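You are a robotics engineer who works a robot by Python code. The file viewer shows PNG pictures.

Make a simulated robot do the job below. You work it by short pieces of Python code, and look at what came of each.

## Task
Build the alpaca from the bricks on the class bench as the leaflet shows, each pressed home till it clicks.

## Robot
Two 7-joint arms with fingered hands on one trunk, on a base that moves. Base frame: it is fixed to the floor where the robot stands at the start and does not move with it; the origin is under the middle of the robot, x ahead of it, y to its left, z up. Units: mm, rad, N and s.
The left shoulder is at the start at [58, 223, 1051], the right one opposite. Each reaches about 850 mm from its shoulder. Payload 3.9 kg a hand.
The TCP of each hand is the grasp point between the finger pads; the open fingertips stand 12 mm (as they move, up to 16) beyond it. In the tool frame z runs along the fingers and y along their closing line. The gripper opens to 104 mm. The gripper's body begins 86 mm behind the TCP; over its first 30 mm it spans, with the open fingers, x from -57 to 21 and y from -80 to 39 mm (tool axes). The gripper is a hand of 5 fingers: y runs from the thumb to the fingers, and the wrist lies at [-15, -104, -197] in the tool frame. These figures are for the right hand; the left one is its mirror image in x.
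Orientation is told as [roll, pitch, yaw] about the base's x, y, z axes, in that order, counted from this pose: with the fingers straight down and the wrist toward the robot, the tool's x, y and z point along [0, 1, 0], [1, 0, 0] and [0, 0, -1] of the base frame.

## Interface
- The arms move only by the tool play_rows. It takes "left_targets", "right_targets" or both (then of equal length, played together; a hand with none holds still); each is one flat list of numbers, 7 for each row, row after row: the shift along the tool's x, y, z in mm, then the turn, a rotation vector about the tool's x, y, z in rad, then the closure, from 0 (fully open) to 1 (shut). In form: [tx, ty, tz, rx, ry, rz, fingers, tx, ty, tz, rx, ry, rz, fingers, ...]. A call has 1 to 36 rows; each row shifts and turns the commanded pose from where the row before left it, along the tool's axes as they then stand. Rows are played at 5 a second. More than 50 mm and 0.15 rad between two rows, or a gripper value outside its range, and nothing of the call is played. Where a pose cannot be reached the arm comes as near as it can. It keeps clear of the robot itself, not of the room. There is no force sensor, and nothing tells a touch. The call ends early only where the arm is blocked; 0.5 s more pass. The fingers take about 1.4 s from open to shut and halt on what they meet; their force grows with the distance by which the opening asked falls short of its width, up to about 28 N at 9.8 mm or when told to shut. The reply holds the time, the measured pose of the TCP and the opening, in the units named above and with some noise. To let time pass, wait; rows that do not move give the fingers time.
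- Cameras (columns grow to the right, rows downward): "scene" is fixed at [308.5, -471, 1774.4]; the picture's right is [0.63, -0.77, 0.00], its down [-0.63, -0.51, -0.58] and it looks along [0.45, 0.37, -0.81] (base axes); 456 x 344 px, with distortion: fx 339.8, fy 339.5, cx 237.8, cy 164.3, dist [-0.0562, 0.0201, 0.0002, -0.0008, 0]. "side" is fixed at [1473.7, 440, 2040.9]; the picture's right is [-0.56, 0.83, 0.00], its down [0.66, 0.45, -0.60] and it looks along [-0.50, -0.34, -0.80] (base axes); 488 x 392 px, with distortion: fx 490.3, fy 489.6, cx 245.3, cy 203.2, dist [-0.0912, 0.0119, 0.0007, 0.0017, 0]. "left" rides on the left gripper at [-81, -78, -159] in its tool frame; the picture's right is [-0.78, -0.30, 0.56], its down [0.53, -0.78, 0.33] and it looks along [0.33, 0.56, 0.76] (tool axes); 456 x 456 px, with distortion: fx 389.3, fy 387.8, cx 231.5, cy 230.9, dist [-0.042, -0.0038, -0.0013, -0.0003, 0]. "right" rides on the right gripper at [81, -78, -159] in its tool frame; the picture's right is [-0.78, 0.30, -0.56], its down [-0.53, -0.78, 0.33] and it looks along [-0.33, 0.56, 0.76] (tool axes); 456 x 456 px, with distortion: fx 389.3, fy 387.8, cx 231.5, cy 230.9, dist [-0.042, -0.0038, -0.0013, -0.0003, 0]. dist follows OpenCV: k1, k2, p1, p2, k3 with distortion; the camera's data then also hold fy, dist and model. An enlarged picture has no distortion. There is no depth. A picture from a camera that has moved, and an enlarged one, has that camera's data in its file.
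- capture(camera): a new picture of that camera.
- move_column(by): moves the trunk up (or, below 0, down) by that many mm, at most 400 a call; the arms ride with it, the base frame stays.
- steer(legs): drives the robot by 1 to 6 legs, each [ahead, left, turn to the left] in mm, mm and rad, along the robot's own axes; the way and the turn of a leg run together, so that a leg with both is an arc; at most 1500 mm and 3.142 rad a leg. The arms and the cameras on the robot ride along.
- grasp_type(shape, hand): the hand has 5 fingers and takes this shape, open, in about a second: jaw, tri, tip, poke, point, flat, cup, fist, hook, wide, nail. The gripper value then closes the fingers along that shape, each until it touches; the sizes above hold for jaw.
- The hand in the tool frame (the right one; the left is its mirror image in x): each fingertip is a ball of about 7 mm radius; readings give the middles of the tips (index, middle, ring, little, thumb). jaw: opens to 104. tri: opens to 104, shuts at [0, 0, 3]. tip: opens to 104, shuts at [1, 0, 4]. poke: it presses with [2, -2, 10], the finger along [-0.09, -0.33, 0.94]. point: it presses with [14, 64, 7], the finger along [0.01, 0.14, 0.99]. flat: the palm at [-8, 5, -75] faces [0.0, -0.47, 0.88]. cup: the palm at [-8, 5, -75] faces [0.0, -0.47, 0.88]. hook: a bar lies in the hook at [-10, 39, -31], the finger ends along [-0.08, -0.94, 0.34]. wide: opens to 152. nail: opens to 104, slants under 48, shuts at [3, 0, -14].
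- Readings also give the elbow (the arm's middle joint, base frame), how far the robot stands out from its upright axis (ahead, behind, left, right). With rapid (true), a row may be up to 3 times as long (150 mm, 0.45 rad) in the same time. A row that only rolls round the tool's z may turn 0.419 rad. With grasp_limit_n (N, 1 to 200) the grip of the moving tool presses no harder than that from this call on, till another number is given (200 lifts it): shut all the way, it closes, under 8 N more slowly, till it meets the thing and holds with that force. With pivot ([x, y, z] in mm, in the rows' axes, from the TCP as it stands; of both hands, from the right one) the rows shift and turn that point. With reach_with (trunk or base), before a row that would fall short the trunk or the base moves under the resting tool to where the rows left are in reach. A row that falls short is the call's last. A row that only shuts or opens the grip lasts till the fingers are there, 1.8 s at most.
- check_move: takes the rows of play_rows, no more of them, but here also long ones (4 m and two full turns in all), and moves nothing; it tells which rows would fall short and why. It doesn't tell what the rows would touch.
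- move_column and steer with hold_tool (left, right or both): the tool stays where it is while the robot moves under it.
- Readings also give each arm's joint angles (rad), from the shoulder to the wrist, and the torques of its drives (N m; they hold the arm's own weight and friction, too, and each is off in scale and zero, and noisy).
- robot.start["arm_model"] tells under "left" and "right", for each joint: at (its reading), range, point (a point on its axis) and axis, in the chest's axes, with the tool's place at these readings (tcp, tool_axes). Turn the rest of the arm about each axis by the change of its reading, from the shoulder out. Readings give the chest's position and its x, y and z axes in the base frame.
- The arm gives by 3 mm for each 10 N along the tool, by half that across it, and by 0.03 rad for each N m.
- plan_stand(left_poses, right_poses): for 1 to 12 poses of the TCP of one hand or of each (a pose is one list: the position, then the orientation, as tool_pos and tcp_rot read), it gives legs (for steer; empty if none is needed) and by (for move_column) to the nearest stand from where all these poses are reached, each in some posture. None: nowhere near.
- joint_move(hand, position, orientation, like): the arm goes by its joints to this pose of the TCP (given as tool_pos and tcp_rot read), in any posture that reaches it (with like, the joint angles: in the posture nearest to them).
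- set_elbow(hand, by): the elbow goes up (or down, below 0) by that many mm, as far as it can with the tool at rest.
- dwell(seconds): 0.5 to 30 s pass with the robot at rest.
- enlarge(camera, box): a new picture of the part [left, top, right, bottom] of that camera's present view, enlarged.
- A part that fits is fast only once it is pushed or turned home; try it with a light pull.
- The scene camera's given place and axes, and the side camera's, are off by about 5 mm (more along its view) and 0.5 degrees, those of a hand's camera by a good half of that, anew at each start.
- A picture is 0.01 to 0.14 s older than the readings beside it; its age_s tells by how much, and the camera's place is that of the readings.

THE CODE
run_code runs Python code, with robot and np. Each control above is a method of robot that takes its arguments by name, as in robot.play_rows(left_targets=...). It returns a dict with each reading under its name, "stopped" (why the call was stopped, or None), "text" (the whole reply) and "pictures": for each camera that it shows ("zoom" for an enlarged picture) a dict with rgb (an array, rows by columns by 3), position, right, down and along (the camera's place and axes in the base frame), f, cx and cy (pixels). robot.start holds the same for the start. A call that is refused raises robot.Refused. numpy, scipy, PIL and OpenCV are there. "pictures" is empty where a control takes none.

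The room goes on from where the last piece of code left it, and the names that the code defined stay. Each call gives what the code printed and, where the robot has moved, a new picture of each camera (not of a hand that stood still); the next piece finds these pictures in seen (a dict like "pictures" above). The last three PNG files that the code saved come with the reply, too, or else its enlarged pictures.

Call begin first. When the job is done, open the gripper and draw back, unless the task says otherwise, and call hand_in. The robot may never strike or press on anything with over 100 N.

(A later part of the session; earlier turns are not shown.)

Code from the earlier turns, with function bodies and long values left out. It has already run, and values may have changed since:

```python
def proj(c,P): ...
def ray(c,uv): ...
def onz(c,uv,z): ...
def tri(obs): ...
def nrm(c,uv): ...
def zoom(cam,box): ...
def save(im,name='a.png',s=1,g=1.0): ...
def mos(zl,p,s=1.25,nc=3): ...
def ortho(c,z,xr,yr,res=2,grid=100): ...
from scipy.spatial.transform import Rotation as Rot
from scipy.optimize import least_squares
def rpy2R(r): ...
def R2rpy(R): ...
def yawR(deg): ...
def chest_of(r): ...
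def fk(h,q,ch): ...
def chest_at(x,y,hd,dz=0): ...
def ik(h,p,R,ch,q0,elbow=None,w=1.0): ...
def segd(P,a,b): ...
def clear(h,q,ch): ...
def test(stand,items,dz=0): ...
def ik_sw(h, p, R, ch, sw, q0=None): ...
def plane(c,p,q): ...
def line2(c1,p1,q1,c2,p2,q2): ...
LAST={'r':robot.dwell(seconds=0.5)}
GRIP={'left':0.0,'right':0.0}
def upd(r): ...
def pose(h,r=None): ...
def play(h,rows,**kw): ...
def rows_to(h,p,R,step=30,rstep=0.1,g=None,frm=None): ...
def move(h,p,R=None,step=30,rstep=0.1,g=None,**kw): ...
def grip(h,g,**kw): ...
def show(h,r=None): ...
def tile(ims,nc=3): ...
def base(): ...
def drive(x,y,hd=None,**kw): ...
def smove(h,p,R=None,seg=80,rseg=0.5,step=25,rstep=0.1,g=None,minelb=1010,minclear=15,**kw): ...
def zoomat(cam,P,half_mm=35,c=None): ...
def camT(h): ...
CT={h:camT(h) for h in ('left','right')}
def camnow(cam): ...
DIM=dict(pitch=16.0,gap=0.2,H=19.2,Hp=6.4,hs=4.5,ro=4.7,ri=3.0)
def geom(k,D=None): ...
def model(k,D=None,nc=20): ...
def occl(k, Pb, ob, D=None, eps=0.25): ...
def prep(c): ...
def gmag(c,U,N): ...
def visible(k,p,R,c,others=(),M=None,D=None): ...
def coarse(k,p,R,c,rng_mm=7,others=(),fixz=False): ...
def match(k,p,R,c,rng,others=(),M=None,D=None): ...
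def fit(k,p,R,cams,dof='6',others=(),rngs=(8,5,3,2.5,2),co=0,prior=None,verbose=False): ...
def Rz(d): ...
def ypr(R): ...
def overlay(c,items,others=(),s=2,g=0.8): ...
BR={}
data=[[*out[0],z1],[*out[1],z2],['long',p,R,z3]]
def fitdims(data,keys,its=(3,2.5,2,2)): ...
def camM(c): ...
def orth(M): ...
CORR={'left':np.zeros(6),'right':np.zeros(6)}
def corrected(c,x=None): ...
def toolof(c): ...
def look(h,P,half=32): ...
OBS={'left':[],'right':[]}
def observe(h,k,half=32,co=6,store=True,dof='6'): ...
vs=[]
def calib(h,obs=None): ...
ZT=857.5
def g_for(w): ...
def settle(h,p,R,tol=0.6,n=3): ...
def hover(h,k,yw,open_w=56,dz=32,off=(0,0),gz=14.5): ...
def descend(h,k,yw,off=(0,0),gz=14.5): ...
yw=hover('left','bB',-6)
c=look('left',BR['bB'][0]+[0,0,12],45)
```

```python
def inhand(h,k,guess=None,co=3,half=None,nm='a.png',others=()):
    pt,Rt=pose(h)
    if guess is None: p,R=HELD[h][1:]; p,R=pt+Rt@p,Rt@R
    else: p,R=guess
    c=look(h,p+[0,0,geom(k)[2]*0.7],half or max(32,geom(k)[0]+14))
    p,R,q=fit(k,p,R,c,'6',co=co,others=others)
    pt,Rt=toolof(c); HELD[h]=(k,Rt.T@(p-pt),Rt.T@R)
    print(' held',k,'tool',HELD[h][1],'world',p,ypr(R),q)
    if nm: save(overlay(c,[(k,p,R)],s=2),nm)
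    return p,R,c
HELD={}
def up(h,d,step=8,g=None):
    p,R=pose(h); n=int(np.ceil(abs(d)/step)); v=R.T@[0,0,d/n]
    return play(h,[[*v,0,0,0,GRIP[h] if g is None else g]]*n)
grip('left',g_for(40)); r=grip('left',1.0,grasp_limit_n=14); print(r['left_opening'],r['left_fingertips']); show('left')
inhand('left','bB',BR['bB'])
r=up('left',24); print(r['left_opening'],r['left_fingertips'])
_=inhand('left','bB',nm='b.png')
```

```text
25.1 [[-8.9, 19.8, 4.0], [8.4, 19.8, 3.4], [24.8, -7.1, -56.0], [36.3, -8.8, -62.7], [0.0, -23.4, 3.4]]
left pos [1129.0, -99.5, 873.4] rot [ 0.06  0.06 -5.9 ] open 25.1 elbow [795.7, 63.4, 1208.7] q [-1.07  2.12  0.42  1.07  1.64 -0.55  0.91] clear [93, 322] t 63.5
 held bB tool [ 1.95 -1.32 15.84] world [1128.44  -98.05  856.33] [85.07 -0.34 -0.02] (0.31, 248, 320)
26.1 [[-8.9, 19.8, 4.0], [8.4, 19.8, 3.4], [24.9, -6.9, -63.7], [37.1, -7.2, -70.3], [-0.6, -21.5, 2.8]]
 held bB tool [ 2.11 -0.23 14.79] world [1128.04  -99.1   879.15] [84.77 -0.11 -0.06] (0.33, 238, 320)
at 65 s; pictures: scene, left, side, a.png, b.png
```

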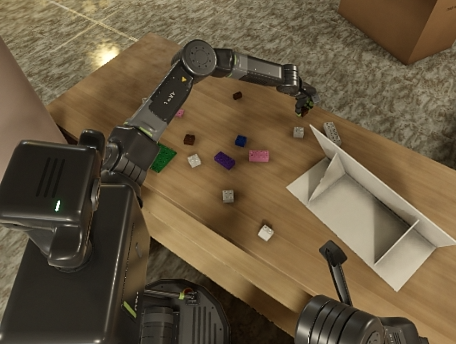

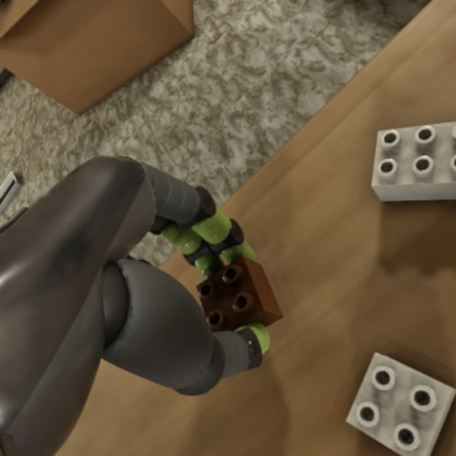

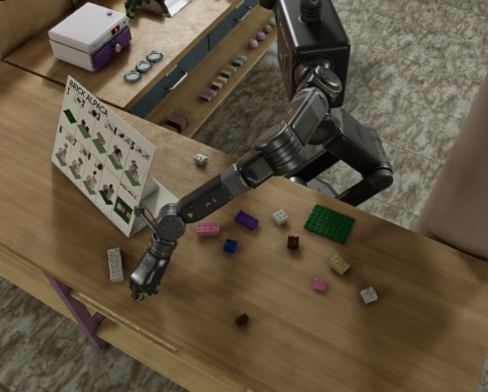

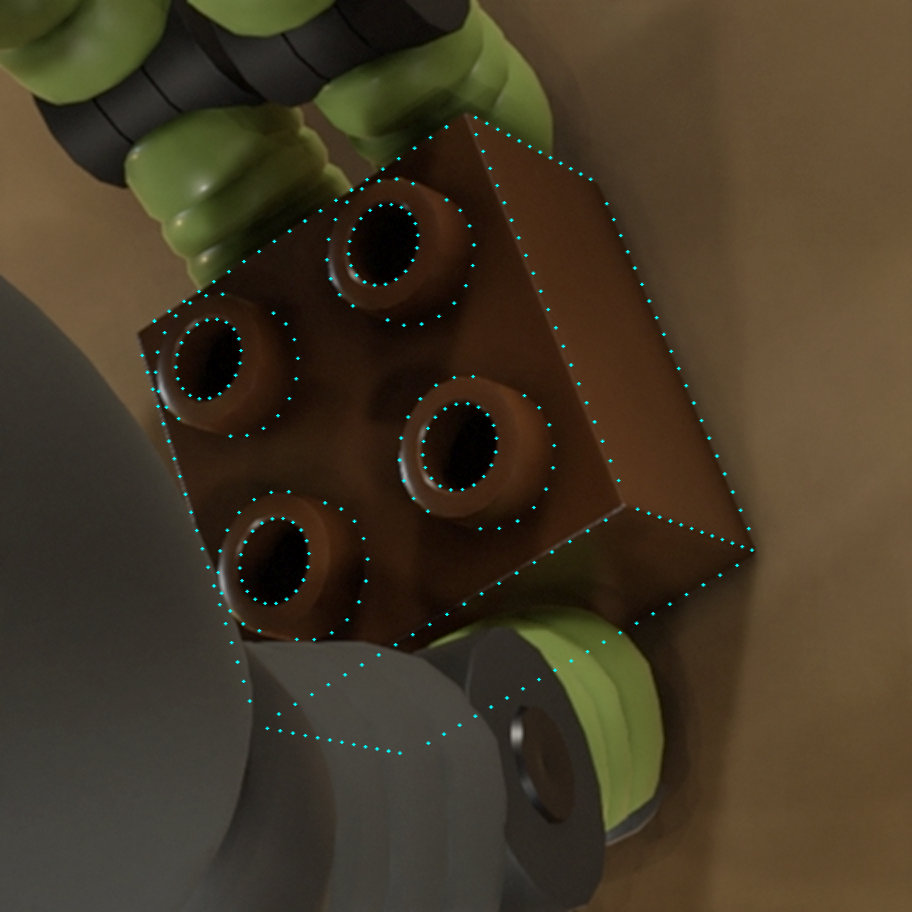

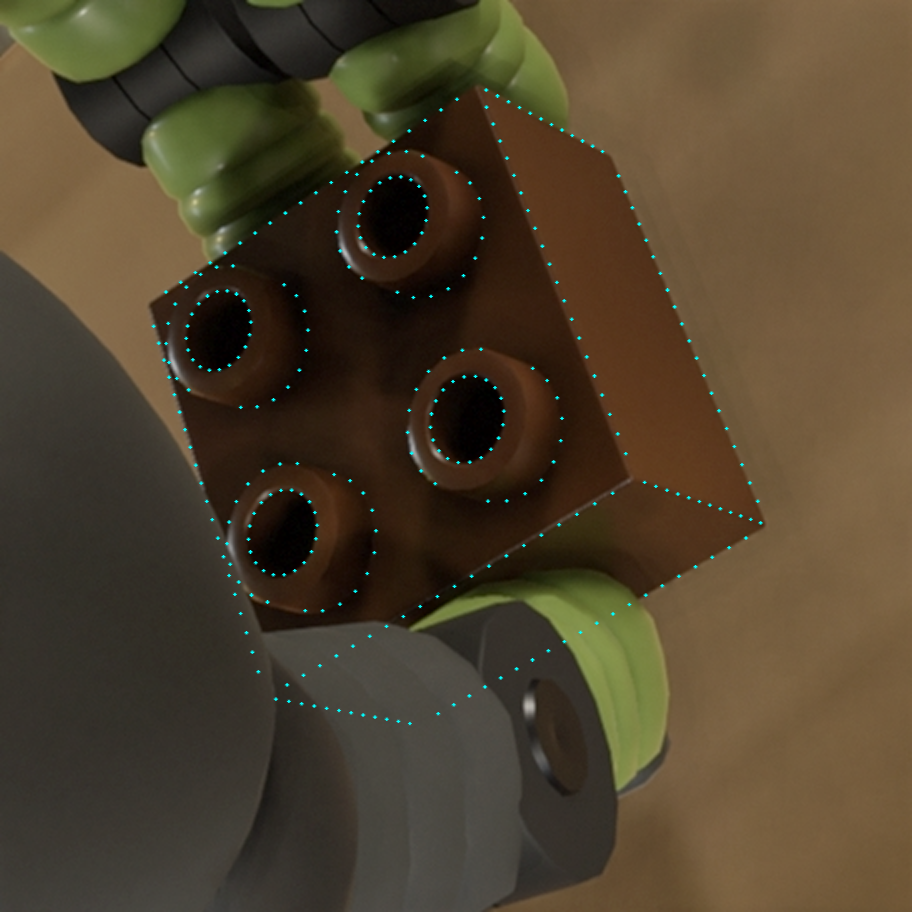

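```python
def setdown(h,xy,yw,open_w=50,zc=935,lift=45):
    k,ph,Rh=HELD[h]; R=yawR(yw); p0,_=pose(h)
    if p0[2]<zc-3: up(h,zc-p0[2],15)
    tgt=np.array([xy[0],xy[1],ZT-0.7])-R@ph
    smove(h,[tgt[0],tgt[1],zc],R)
    smove(h,tgt+[0,0,12],R,step=15); settle(h,tgt+[0,0,10],R,1.0,2)
    move(h,tgt+[0,0,2],R,step=4); move(h,tgt,R,step=3); show(h)
    pt,Rt=pose(h); BR[k]=(pt+Rt@ph,Rz(ypr(Rt@Rh)[0]))
    grip(h,g_for(min(open_w,100))); up(h,lift,12); upd(robot.dwell(seconds=0.5))
    pb,Rb,c=observe(h,k,half=max(32,geom(k)[0]+14),store=False,dof='4',co=4); BR[k]=(pb,Rb)
    save(overlay(c,[(k,pb,Rb)],s=1),'b.png')
setdown('left',(890,115),0)
```

```text
left pos [889.9, 113.0, 873.1] rot [-0.11  0.34  0.11] open 25.7 elbow [622.0, 270.2, 1282.2] q [ 0.72  2.15 -1.42  2.13  0.69 -0.55  1.62] clear [264, 127] t 75.7
  bB [890.61 113.6  856.7 ] [90.68  0.    0.  ] (0.33, 263, 320)
at 79 s; pictures: scene, left, side, b.png
```

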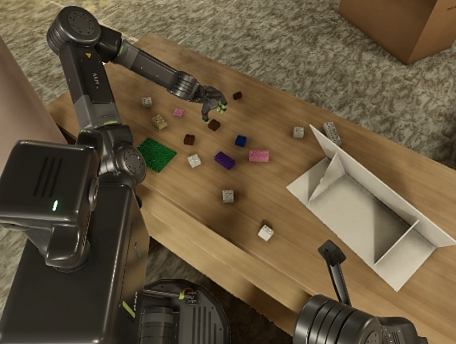

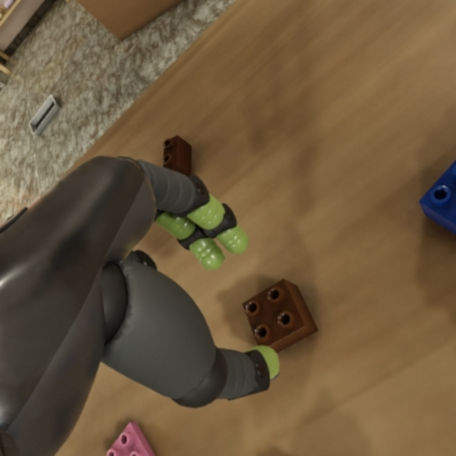

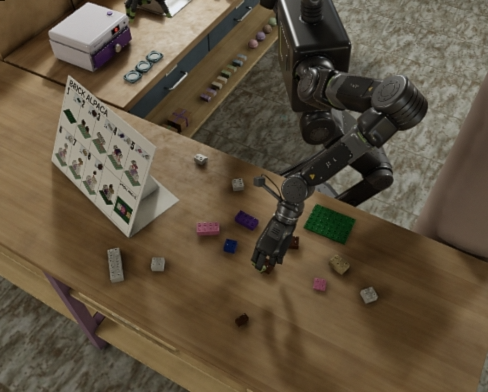

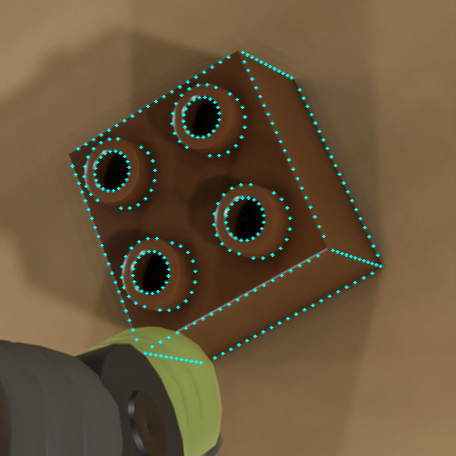

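```python
def grab(h,k,F=14,pre=40,lift=24):
    grip(h,g_for(pre)); r=grip(h,1.0,grasp_limit_n=F); print('opening',r[h+'_opening'],r[h+'_fingertips'])
    pt,Rt=pose(h); p,R=BR[k]; HELD[h]=(k,Rt.T@(p-pt),Rt.T@R)
    up(h,lift); return inhand(h,k)
up('left',20,10)
smove('left',[1030,-90,940],yawR(-50))
yw=hover('left','wD',-57); descend('left','wD',yw); _=grab('left','wD')
```

```text
wD [1053.93 -135.08  856.79] [123.18   0.     0.  ] (0.29, 273, 320)
err [-0.73 -0.12  0.8 ]
left pos [1053.2, -135.2, 872.8] rot [ -0.23  -0.11 -56.89] open 55.7 elbow [782.2, 117.1, 1195.5] q [-1.03  1.94  0.55  1.21  2.34 -0.53 -0.59] clear [94, 308] t 90.7
opening 26.9 [[-9.3, 18.9, 3.7], [9.8, 20.6, 4.3], [25.3, -6.7, -57.5], [36.0, -8.0, -63.3], [-0.3, -22.0, 2.8]]
 held wD tool [ 2.56 -1.22 15.06] world [1054.68 -136.    879.95] [121.3   -0.37  -0.66] (0.3, 230, 320)
at 94 s; pictures: scene, left, side, a.png
```

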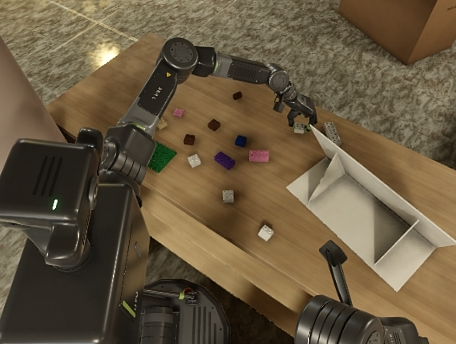

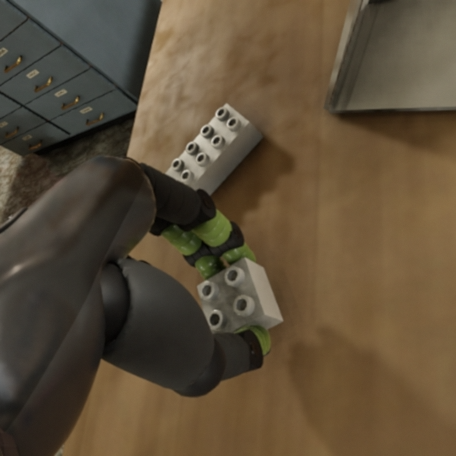

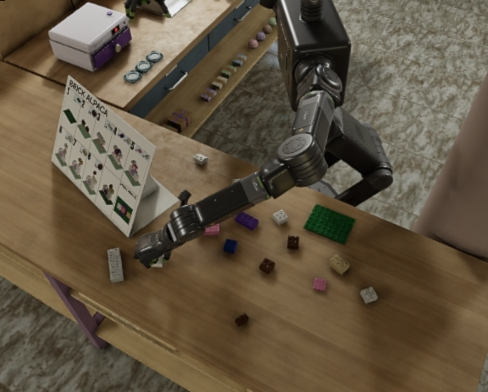

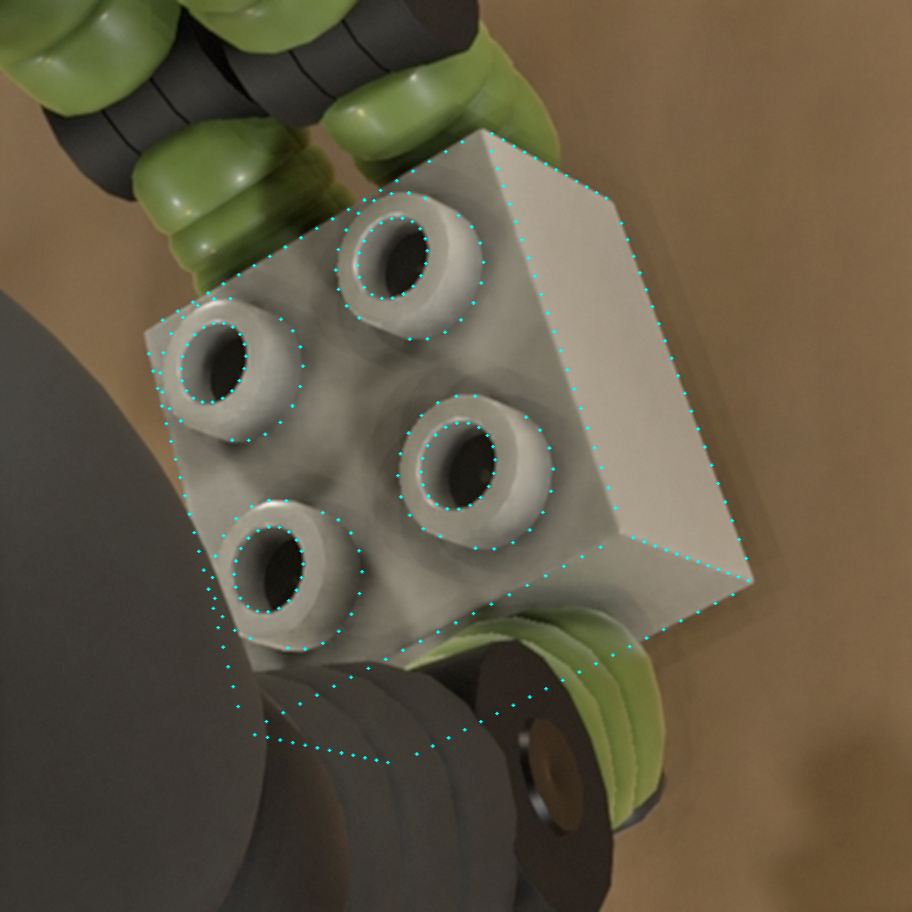

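```python
c=look('left',pose('left')[0]); print(toolof(c)[0],pose('left')[0],R2rpy(toolof(c)[1])*57.3,R2rpy(pose('left')[1])*57.3,CT['left'][0])
up('left',38,13); smove('left',[1020,-40,935],yawR(-35))
setdown('left',(905,185),0)
up('left',20,10)
smove('left',[1060,-80,940],yawR(-35))
smove('left',[1110,-170,935],yawR(-41.6)); show('left')
```

```text
[1053.24 -138.38  895.03] [1053.3 -135.3  895.3] [ -0.2   -0.08 -56.96] [ -0.23  -0.06 -56.9 ] [ -79.98  -78.02 -160.1 ]
left pos [905.8, 182.5, 872.6] rot [-0.34  0.17  0.  ] open 25.5 elbow [598.7, 283.9, 1277.3] q [ 0.83  2.21 -1.58  1.96  0.87 -0.36  1.32] clear [326, 101] t 106.5
  wD [903.89 184.3  856.59] [178.28   0.     0.  ] (0.27, 284, 321)
left pos [1108.3, -168.0, 934.9] rot [  0.23   0.23 -41.31] open 50.1 elbow [793.5, 64.4, 1219.8] q [-1.05  2.12  0.6   1.    2.21 -0.61 -0.17] clear [73, 322] t 118.9
at 119 s; pictures: scene, left, side, b.png
```

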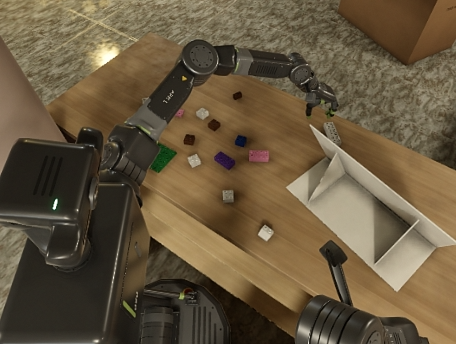

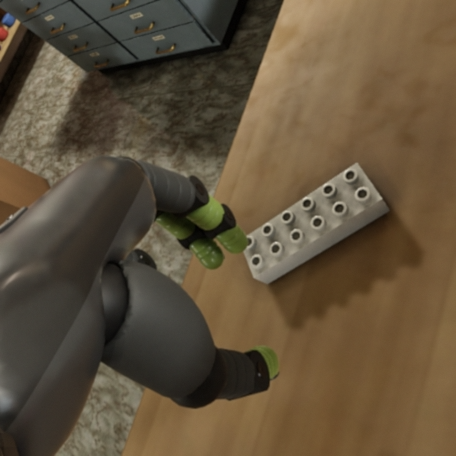

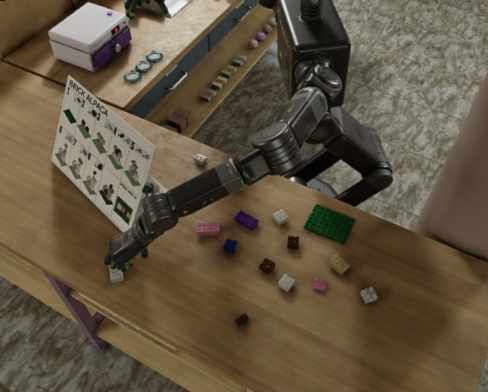

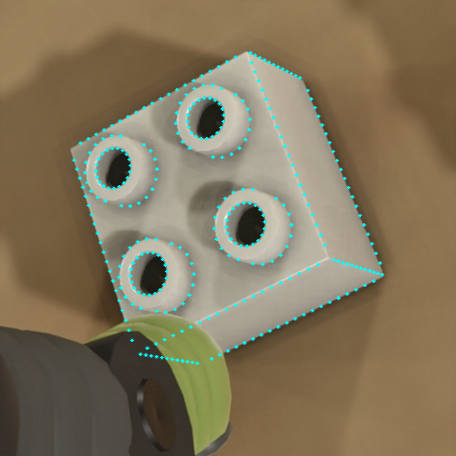

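```python
for h in ('left','right'): CT[h]=(np.array([81. if h=='right' else -81.,-78,-159]),CT[h][1])
print('reading',pose('left')[0])
for i in range(4):
    c=look('left',pose('left')[0]); r=upd(robot.dwell(seconds=0.5)); print(toolof(c)[0],pose('left')[0],fk('left',r['left_joint angles'],chest_of(r))[0],r['chest position'],r['time_s'])
move('left',[1118,-190,925],yawR(-41.6))
print('reading',pose('left')[0])
for i in range(4):
    c=look('left',pose('left')[0]); r=upd(robot.dwell(seconds=0.5)); print(toolof(c)[0],pose('left')[0],fk('left',r['left_joint angles'],chest_of(r))[0],r['chest position'],r['time_s'])
```

```text
reading [1108.3 -168.   934.9]
[1109.32 -169.56  936.72] [1107.7 -169.5  935.3] [1107.64 -169.16  935.62] [282.9, -108.3, 1155.6] 119.4
[1108.98 -169.29  935.73] [1107.6 -169.4  935.4] [1106.96 -169.66  935.28] [282.9, -108.3, 1155.6] 119.9
[1108.79 -169.2   935.73] [1107.6 -169.3  935.4] [1107.25 -169.88  936.39] [282.9, -108.2, 1155.6] 120.4
[1108.88 -169.09  935.83] [1107.6 -169.3  935.3] [1107.25 -169.88  936.39] [282.9, -108.2, 1155.6] 121.0
reading [1118.  -189.6  924.7]
[1117.13 -189.94  926.47] [1118.3 -189.2  924.7] [1117.84 -187.51  927.13] [283.6, -107.4, 1156.4] 122.1
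[1117.49 -189.55  926.42] [1117.7 -189.5  925.8] [1116.81 -186.72  926.68] [283.0, -107.2, 1156.5] 122.6
[1119.8  -188.71  927.02] [1117.7 -189.4  925.7] [1116.81 -186.72  926.74] [283.0, -107.2, 1156.5] 123.1
[1119.69 -188.67  926.92] [1117.7 -189.4  925.7] [1116.81 -186.72  926.74] [283.0, -107.2, 1156.5] 123.7
at 124 s; pictures: scene, left, side, 205_zoom.png, 207_zoom.png, 209_zoom.png
```

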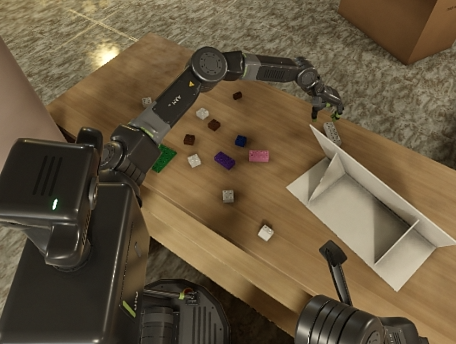

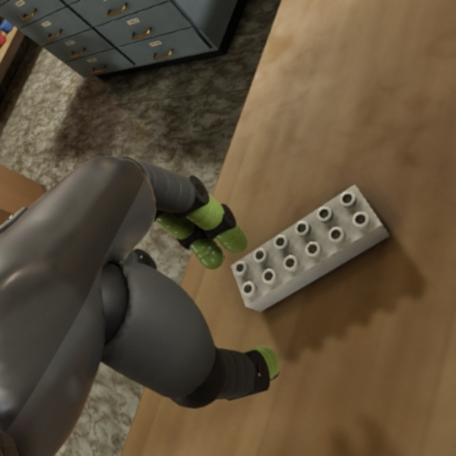

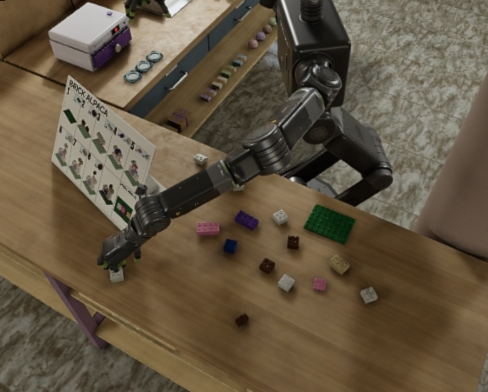

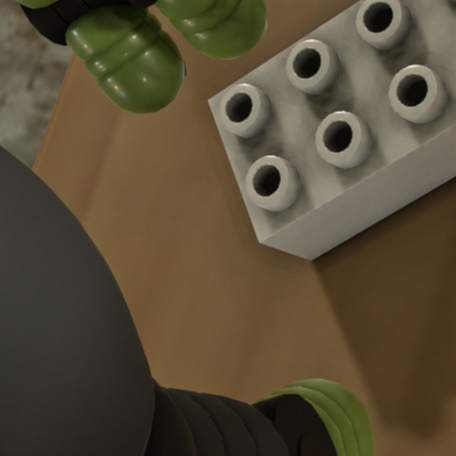

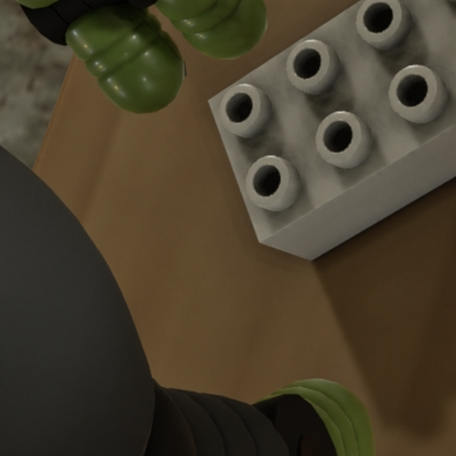

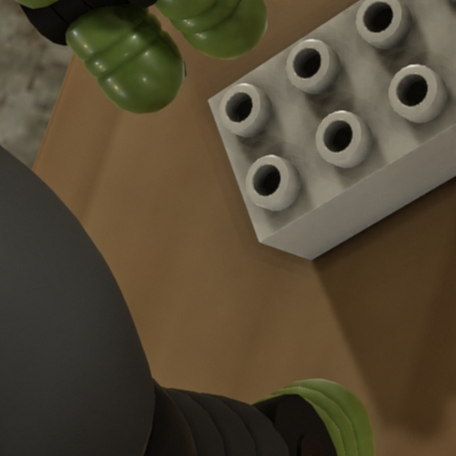

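```python
def rel(h,c,p,R,step=8,g=None,**kw):
    return play(h,rows_to(h,p,R,step,0.08,g,frm=toolof(c)),**kw)
def hover(h,k,yw,open_w=56,dz=30,off=(0,0),gz=14.5):
    p=BR[k][0].copy();p[2]=ZT+gz+dz;p[:2]+=off
    smove(h,p,yawR(yw),g=g_for(open_w))
    return aim(h,k,yw)
def aim(h,k,yw,co=6):
    upd(robot.dwell(seconds=0.5))
    pb,Rb,c=observe(h,k,half=max(32,geom(k)[0]+12),store=False,dof='4',co=co)
    BR[k]=(pb,Rb); y=ypr(Rb)[0]; yw2=y+90*round((yw-y)/90)
    save(overlay(c,[(k,pb,Rb)],s=1),'a.png'); return yw2,c
def descend(h,k,yw,c,off=(0,0),gz=14.5):
    R=yawR(yw)
    def tg(c):
        p=BR[k][0].copy();p[:2]+=off;p[2]=0.5*(ZT+p[2])+gz;return p
    p=tg(c);p1=p.copy();p1[2]=max(toolof(c)[0][2]-6,p[2]+24)
    play(h,rows_to(h,p1,R,10,0.08,frm=toolof(c))+rows_to(h,p+[0,0,4],R,8,frm=(p1,R)))
    yw,c=aim(h,k,yw,co=3);R=yawR(yw);p=tg(c)
    print(' rest',p-toolof(c)[0]);rel(h,c,p,R,4);show(h)
off=10*np.array([np.cos(np.radians(48.4)),np.sin(np.radians(48.4))])
BR['long']=(BR['long'][0]+[-3.3,-1.2,0],BR['long'][1])
yw,c=hover('left','long',-41.6,off=off); show('left')
save(tile([zoomat('side',[1000,-230,1000],170)['rgb'],zoomat('scene',[1000,-230,1000],170)['rgb']],2),'b.png',1.6,0.8)
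```

```text
left pos [1124.1, -210.2, 910.5] rot [ -0.29   0.17 -41.37] open 55.6 elbow [795.8, -12.3, 1220.1] q [-1.18  2.36  0.32  0.78  2.85 -0.55 -0.47] clear [57, 323] t 124.7
time_s: 124.7
left_tool_pos: [1124.1, -210.2, 910.5]
left_tcp_rot: [-0.005, 0.003, -0.722]
left_opening: 55.6
left_shape: tri
left_fingertips: [[-8.9, 34.3, 4.0], [8.7, 34.5, 4.1], [25.3, -7.0, -55.6], [37.6, -8.1, -62.1], [0.3, -35.1, 2.9]]
left_joint angles: [-1.175, 2.363, 0.319, 0.777, 2.845, -0.546, -0.471]
left_joint torques: [16.28, 4.19, 2.84, -5.32, 0.26, 0.65, 0.0]
left_elbow: [795.8, -1
Traceback (most recent call last):
  File "code31", line 23, in <module>
    yw,c=hover('left','long',-41.6,off=off); show('left')
         ~~~~~^^^^^^^^^^^^^^^^^^^^^^^^^^^^^
  File "code31", line 6, in hover
    smove(h,p,yawR(yw),g=g_for(open_w))
    ~~~~~^^^^^^^^^^^^^^^^^^^^^^^^^^^^^^
  File "code20", line 12, in smove
    show(h); print(r['text'][:400]); raise RuntimeError('halt at %d/%d'%(i,n))
                                     ^^^^^^^^^^^^^^^^^^^^^^^^^^^^^^^^^^^^^^^^^
RuntimeError: halt at 1/1
at 125 s; pictures: scene, left, side
```

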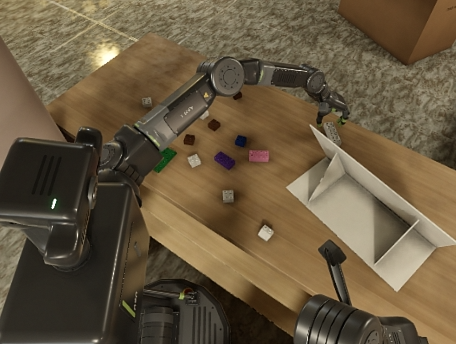

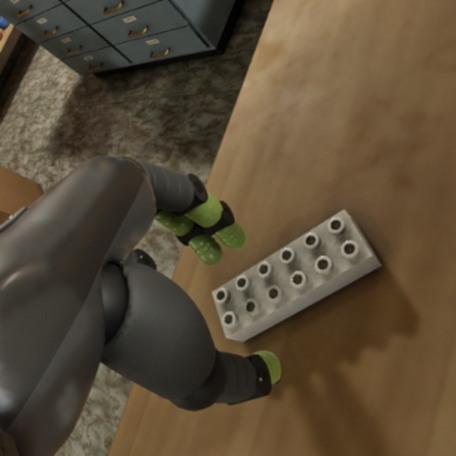

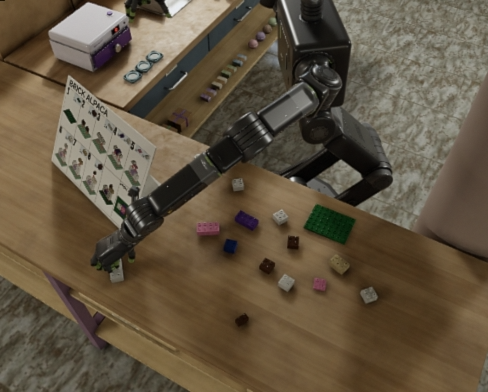

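```python
move('left',[1095,-150,940],yawR(-38),step=20); smove('left',[1040,0,990],yawR(-25)); show('left')
ch=chest_of(LAST['r']); q0=np.array(LAST['r']['left_joint angles']); p0,Rn=pose('left')
for sw in (-10,0,10,20):
    e,q=ik_sw('left',BR['long'][0]+[*off,14.5],yawR(-41.6),ch,sw,np.array([1.3,1.0,-1.5,1.0,1.96,-0.9,-0.3]))[0]; print('long',sw,round(e,1),q,fk('left',q,ch)[2][3],clear('left',q,ch))
for sw in (-10,0,10,20):
    e,q=ik_sw('left',p0,Rn,ch,sw,np.array([1.3,1.3,-1.3,1.4,1.7,-0.9,0.2]))[0]; print('here',sw,round(e,1),q,fk('left',q,ch)[2][3],clear('left',q,ch))
e,qT=ik_sw('left',p0,Rn,ch,0,np.array([1.3,1.3,-1.3,1.4,1.7,-0.9,0.2]))[0]
for t in np.linspace(0,1,6):
    q=q0+(qT-q0)*t; p,R,pts=fk('left',q,ch); print(p,pts[3],clear('left',q,ch))
```

```text
left pos [1046.2, -0.1, 989.9] rot [  0.06  -0.23 -25.21] open 55.8 elbow [707.7, 166.4, 1321.7] q [-0.04  2.17 -0.54  1.52  2.27 -0.42  0.05] clear [176, 261] t 129.2
long -10 0.0 [ 1.35  0.88 -1.23  0.65  1.47 -0.87 -0.18] [ 799.17    8.01 1093.4 ] [41, 323]
long 0 0.0 [ 1.43  0.9  -1.46  0.65  1.64 -0.81 -0.18] [ 801.25    8.74 1107.34] [41, 323]
long 10 0.0 [ 1.52  0.9  -1.69  0.65  1.81 -0.75 -0.19] [ 802.71    7.1  1121.27] [41, 323]
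long 20 0.0 [ 1.6   0.88 -1.92  0.65  2.   -0.7  -0.22] [ 803.5     3.12 1134.78] [41, 323]
here -10 0.0 [ 2.19  1.67 -1.94  1.52  1.33 -1.12  0.28] [ 715.8   233.52 1134.08] [175, 220]
here 0 0.0 [ 1.08  1.69 -0.98  1.52  1.44 -1.    0.3 ] [ 712.76  236.3  1168.96] [175, 216]
here 10 0.0 [ 0.56  1.77 -0.59  1.51  1.56 -0.88  0.32] [ 710.33  232.98 1203.84] [175, 217]
here 20 0.0 [ 0.32  1.87 -0.49  1.51  1.69 -0.75  0.31] [ 708.58  223.68 1237.66] [175, 222]
[1043.94    0.97  991.52] [ 705.65  167.4  1322.24] [176, 261]
[1037.52   27.71  992.57] [ 693.54  205.94 1296.83] [203, 226]
[1032.56   40.01  986.18] [ 687.95  232.53 1263.76] [216, 202]
[1031.72   37.83  979.25] [ 689.67  246.08 1228.08] [214, 194]
[1036.32   23.25  978.53] [ 698.4   246.84 1194.92] [199, 199]
[1046.2   -0.1  989.9] [ 712.76  236.3  1168.96] [175, 216]
at 129 s; pictures: scene, left, side
```

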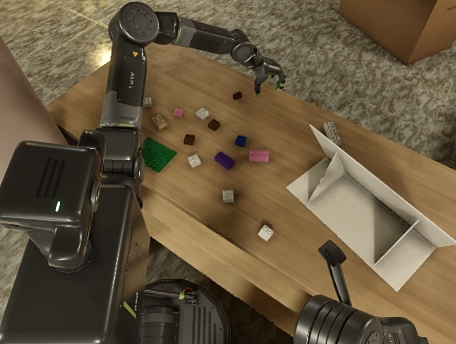

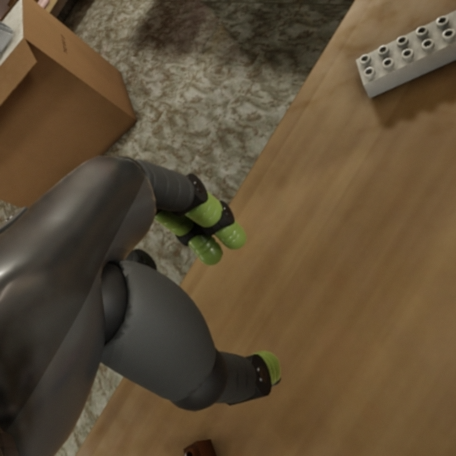

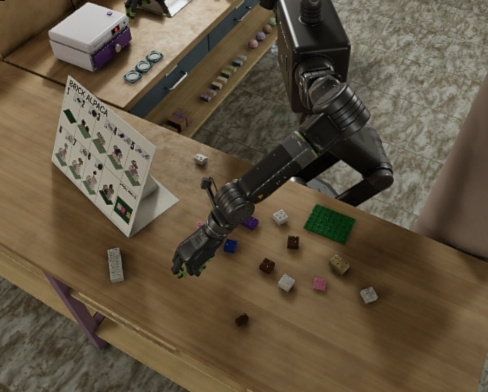

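```python
pT=np.array([1100,-70,990.]);RT=yawR(-32)
e,qT=ik_sw('left',pT,RT,ch,0,np.array([1.3,1.3,-1.3,1.1,1.6,-0.9,0.1]))[0]; print(e,qT,clear('left',qT,ch))
r=upd(robot.joint_move(hand='left',position=[float(x) for x in pT],orientation=[0,0,float(np.radians(-32))],like=[float(x) for x in qT])); show('left')
smove('left',[1115,-175,935],yawR(-41.6),seg=60); show('left')
yw,c=hover('left','long',-41.6,off=off); show('left')
save(tile([zoomat('side',[1000,-230,1000],170)['rgb'],zoomat('scene',[1000,-230,1000],170)['rgb']],2),'b.png',1.6,0.8)
```

```text
4.740930548416849e-13 [ 1.96  1.38 -1.86  1.18  1.55 -0.99  0.1 ] [144, 286]
left pos [1100.2, -70.1, 989.7] rot [  0.11   0.11 -32.09] open 55.8 elbow [768.8, 165.3, 1164.4] q [ 1.62  1.39 -1.47  1.19  1.47 -1.02  0.1 ] clear [142, 285] t 133.4
left pos [1115.1, -174.3, 938.6] rot [  0.17   0.   -41.88] open 55.8 elbow [795.0, 77.4, 1140.6] q [ 1.52  1.11 -1.44  0.93  1.56 -0.93 -0.08] clear [78, 320] t 135.5
  long [1121.96 -231.43  857.21] [48.6  0.   0. ] (0.26, 643, 774)
left pos [1131.9, -224.6, 900.0] rot [  0.    -0.29 -41.48] open 55.8 elbow [801.6, 15.2, 1122.7] q [ 1.46  0.92 -1.41  0.69  1.58 -0.86 -0.14] clear [54, 324] t 137.2
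at 137 s; pictures: scene, left, side, a.png, b.png
```

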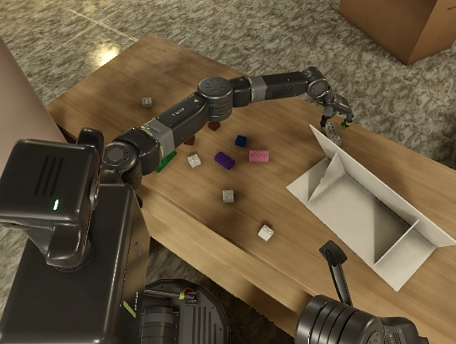

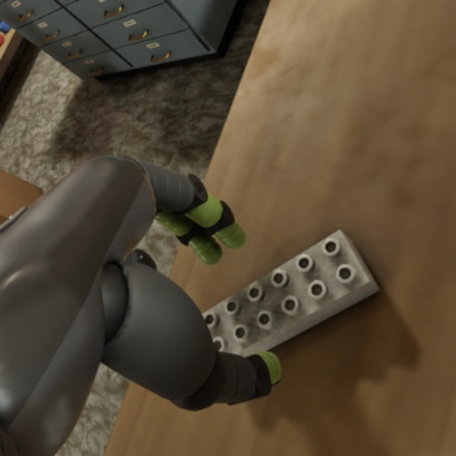

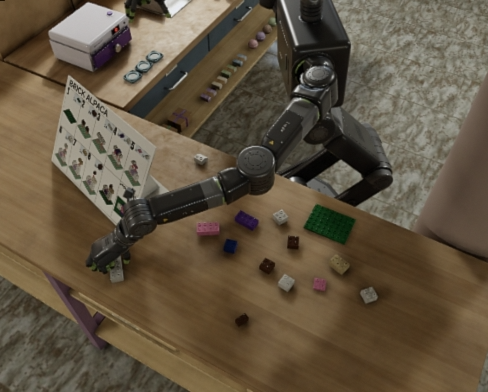

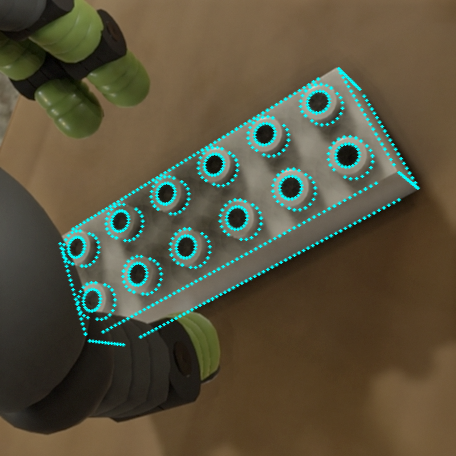

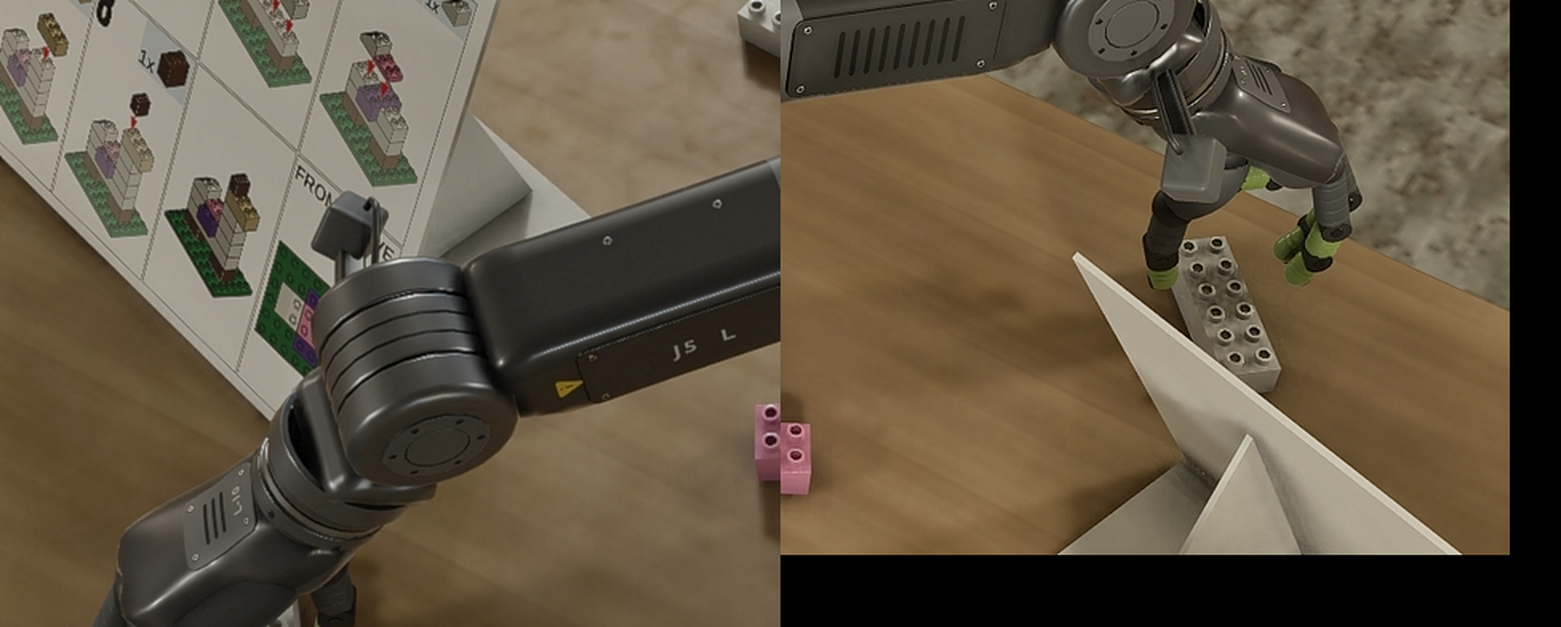

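```python
descend('left','long',yw,c,off=off); _=grab('left','long',F=18)
```

```text
long [1123.17 -229.98  857.44] [48.57  0.    0.  ] (0.24, 580, 769)
 rest [ 1.75 -0.13 -5.19]
left pos [1129.7, -223.9, 872.6] rot [ -0.06  -0.29 -41.48] open 55.8 elbow [800.4, 12.6, 1105.2] q [ 1.4   0.9  -1.4   0.67  1.59 -0.81 -0.16] clear [41, 323] t 139.8
opening 26.7 [[-8.7, 19.6, 5.1], [9.7, 19.9, 3.3], [25.3, -7.0, -55.6], [35.8, -7.9, -61.1], [-0.3, -25.3, 3.1]]
 held long tool [-8.88 -2.8  15.31] world [1120.88 -227.04  882.32] [45.97 -0.83  0.09] (0.25, 539, 769)
at 143 s; pictures: scene, left, side, a.png
```

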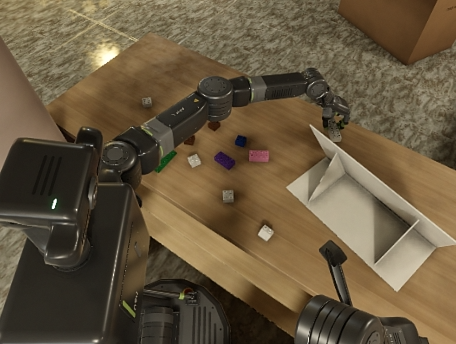

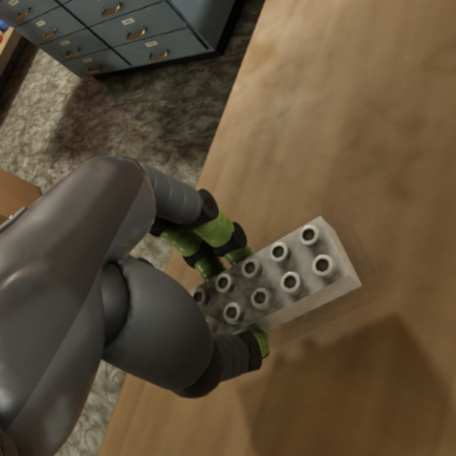

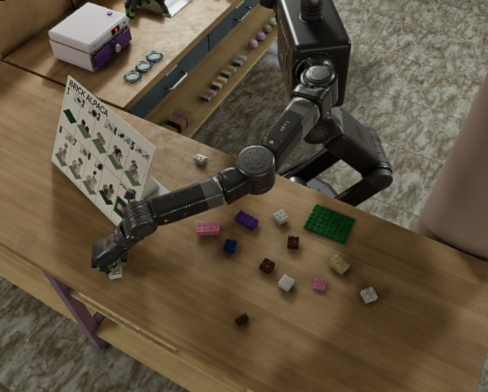

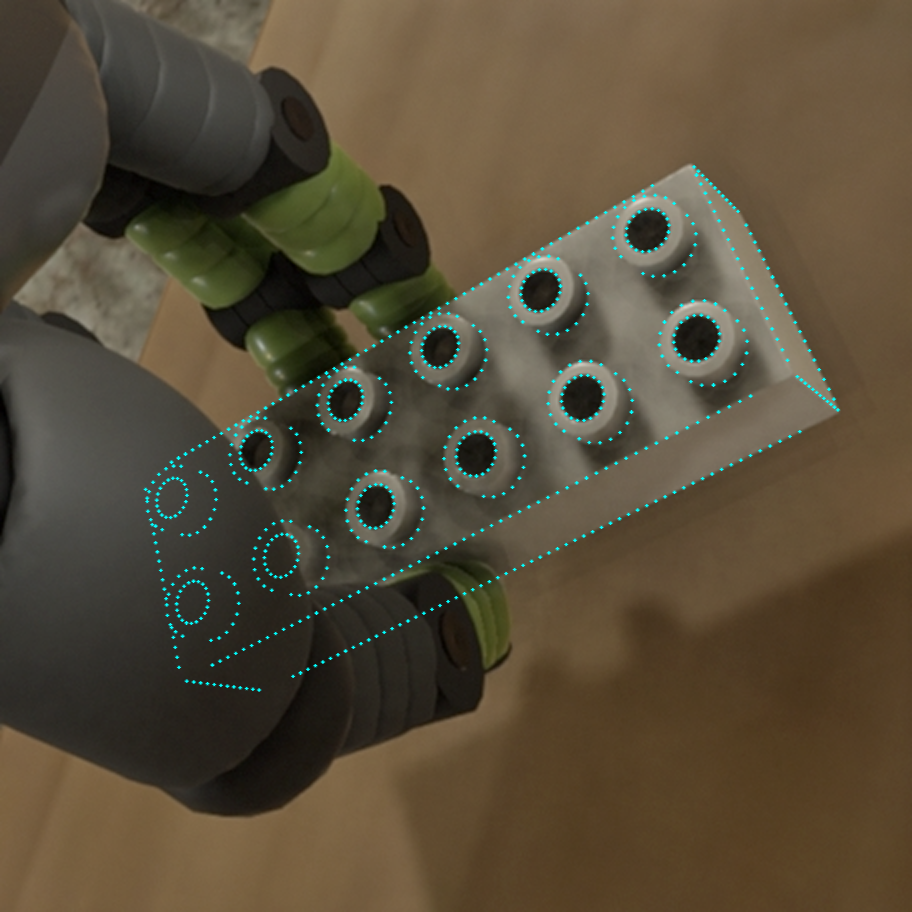

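```python
smove('left',[1120,-170,930],yawR(-41.6),step=15); smove('left',[1070,-50,935],yawR(-25))
setdown('left',(975,70),0)
up('left',20,10)
yw,c=hover('left','ear',-19,open_w=44); show('left')
```

```text
left pos [977.9, 78.4, 872.9] rot [ 0.23 -0.29  0.  ] open 23.1 elbow [654.2, 284.7, 1163.8] q [ 1.42  1.91 -1.67  1.85  0.95 -0.87  1.1 ] clear [214, 141] t 154.2
  long [975.26  70.26 857.71] [88.37  0.    0.  ] (0.23, 637, 774)
  ear [1058.41  146.22  854.77] [71.35  0.    0.  ] (0.38, 171, 208)
left pos [1058.8, 141.8, 902.0] rot [  0.23   0.11 -19.02] open 45.8 elbow [676.5, 268.4, 1151.1] q [ 1.47  1.83 -1.61  1.33  1.65 -0.75  0.01] clear [306, 168] t 161.9
at 162 s; pictures: scene, left, side, b.png, a.png
```

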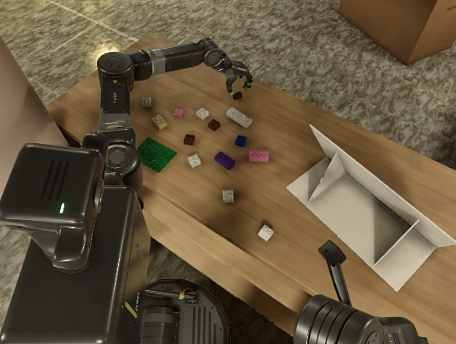

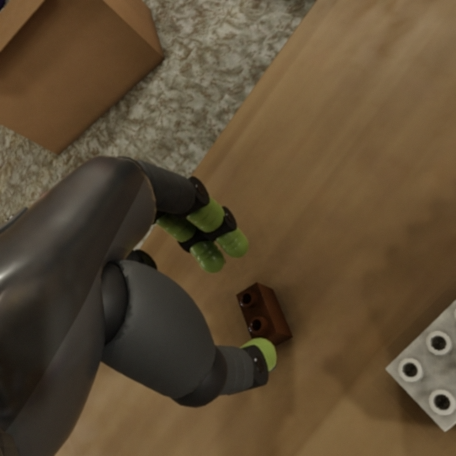

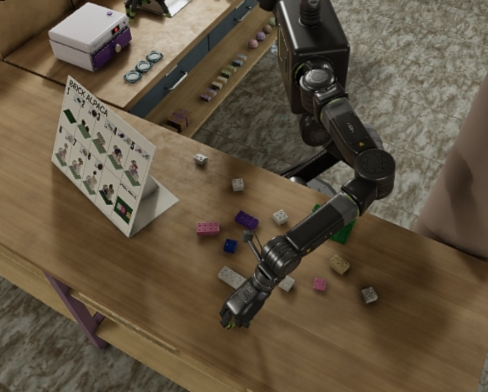

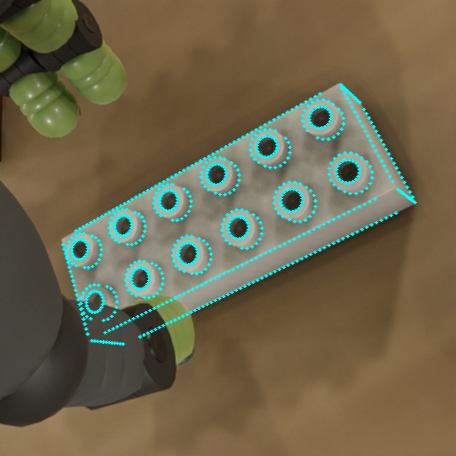

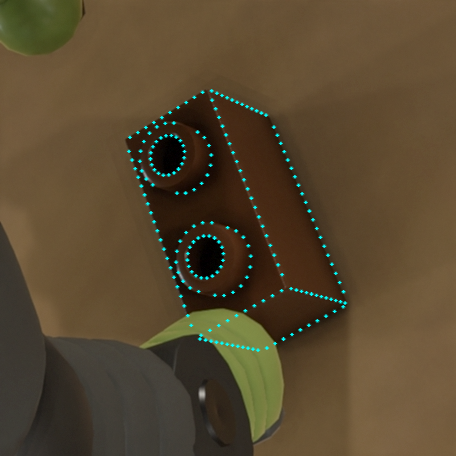

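```python
up('left',20,10)
p=BR['ear'][0].copy(); p[2]=922
rows=rows_to('left',p,yawR(71),rstep=0.15)+rows_to('left',p-[0,0,50],yawR(71),frm=(p,yawR(71)))
t=robot.check_move(left_targets=[float(x) for x in np.ravel(rows)])['text']; print(t)
if t.startswith('every row'):
    smove('left',p,yawR(71)); show('left')
    yw,c=hover('left','ear',71,open_w=42); show('left')
```

```text
every row is in reach
left fingertips at the last pose, as now bent (base frame): [[1076.0, 172.0, 868.0], [1060.0, 178.0, 868.0], [1032.0, 149.0, 927.0], [1021.0, 151.0, 934.0], [1047.0, 119.0, 869.0]]
left pos [1058.0, 147.1, 922.8] rot [-0.29 -0.29 71.33] open 45.8 elbow [742.3, 198.5, 1138.2] q [ 1.39  1.53 -1.39  1.25  0.95 -1.67  1.81] clear [263, 258] t 168.2
  ear [1057.94  146.86  857.42] [71.25  0.    0.  ] (0.26, 190, 208)
left pos [1059.6, 146.6, 901.9] rot [ 0.    0.11 70.87] open 43.8 elbow [747.5, 194.2, 1136.9] q [ 1.35  1.51 -1.41  1.24  0.97 -1.61  1.83] clear [261, 260] t 169.3
at 169 s; pictures: scene, left, side, a.png
```

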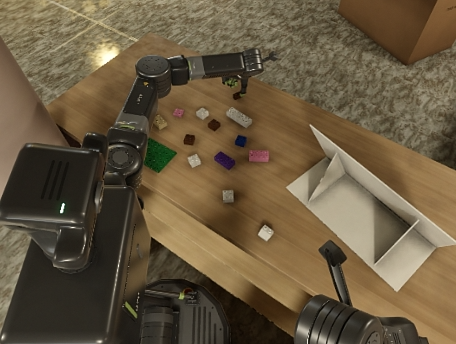

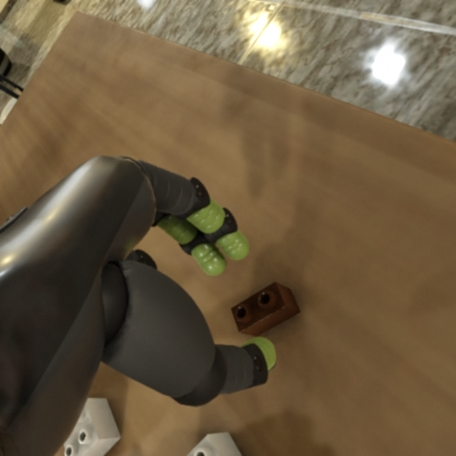

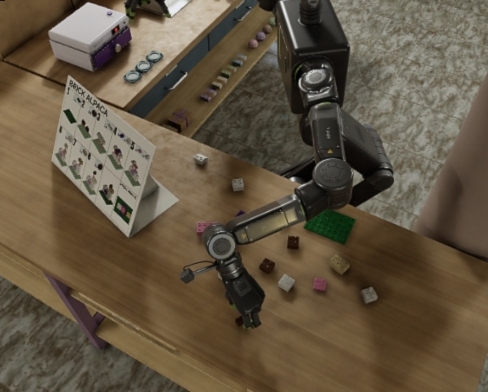

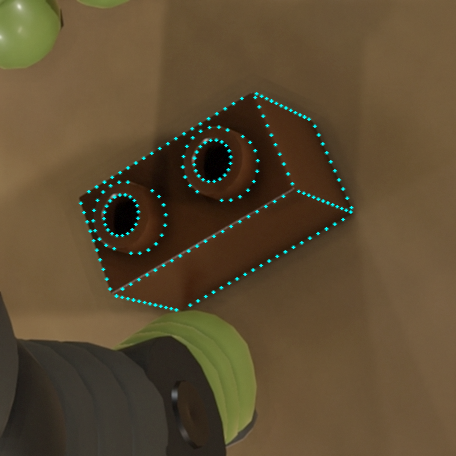

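```python
descend('left','ear',yw,c,gz=14); _=grab('left','ear',F=12,pre=24)
setdown('left',(975,200),40,open_w=36)
```

```text
ear [1057.47  146.58  856.2 ] [71.25  0.    0.  ] (0.42, 187, 208)
 rest [ 0.41  0.34 -3.2 ]
left pos [1056.0, 146.6, 872.3] rot [ 0.    0.   71.28] open 44.2 elbow [747.5, 193.3, 1131.4] q [ 1.28  1.5  -1.44  1.23  0.99 -1.54  1.89] clear [260, 262] t 171.5
opening 8.3 [[-8.9, 10.1, 4.0], [8.0, 7.6, 4.4], [24.8, -7.1, -55.3], [35.6, -8.0, -62.3], [0.3, -20.1, 4.5]]
 held ear tool [-0.22 -2.79 16.66] world [1056.67  143.17  879.38] [74.87  0.15  0.92] (0.49, 108, 208)
left pos [977.8, 202.6, 873.2] rot [ 0.29  0.17 39.82] open 8.1 elbow [644.8, 287.4, 1184.1] q [ 1.26  1.96 -1.6   1.73  0.95 -1.11  1.6 ] clear [308, 131] t 182.6
  ear [975.9  199.14 856.58] [43.52  0.    0.  ] (0.39, 172, 208)
at 186 s; pictures: scene, left, side, a.png, b.png
```

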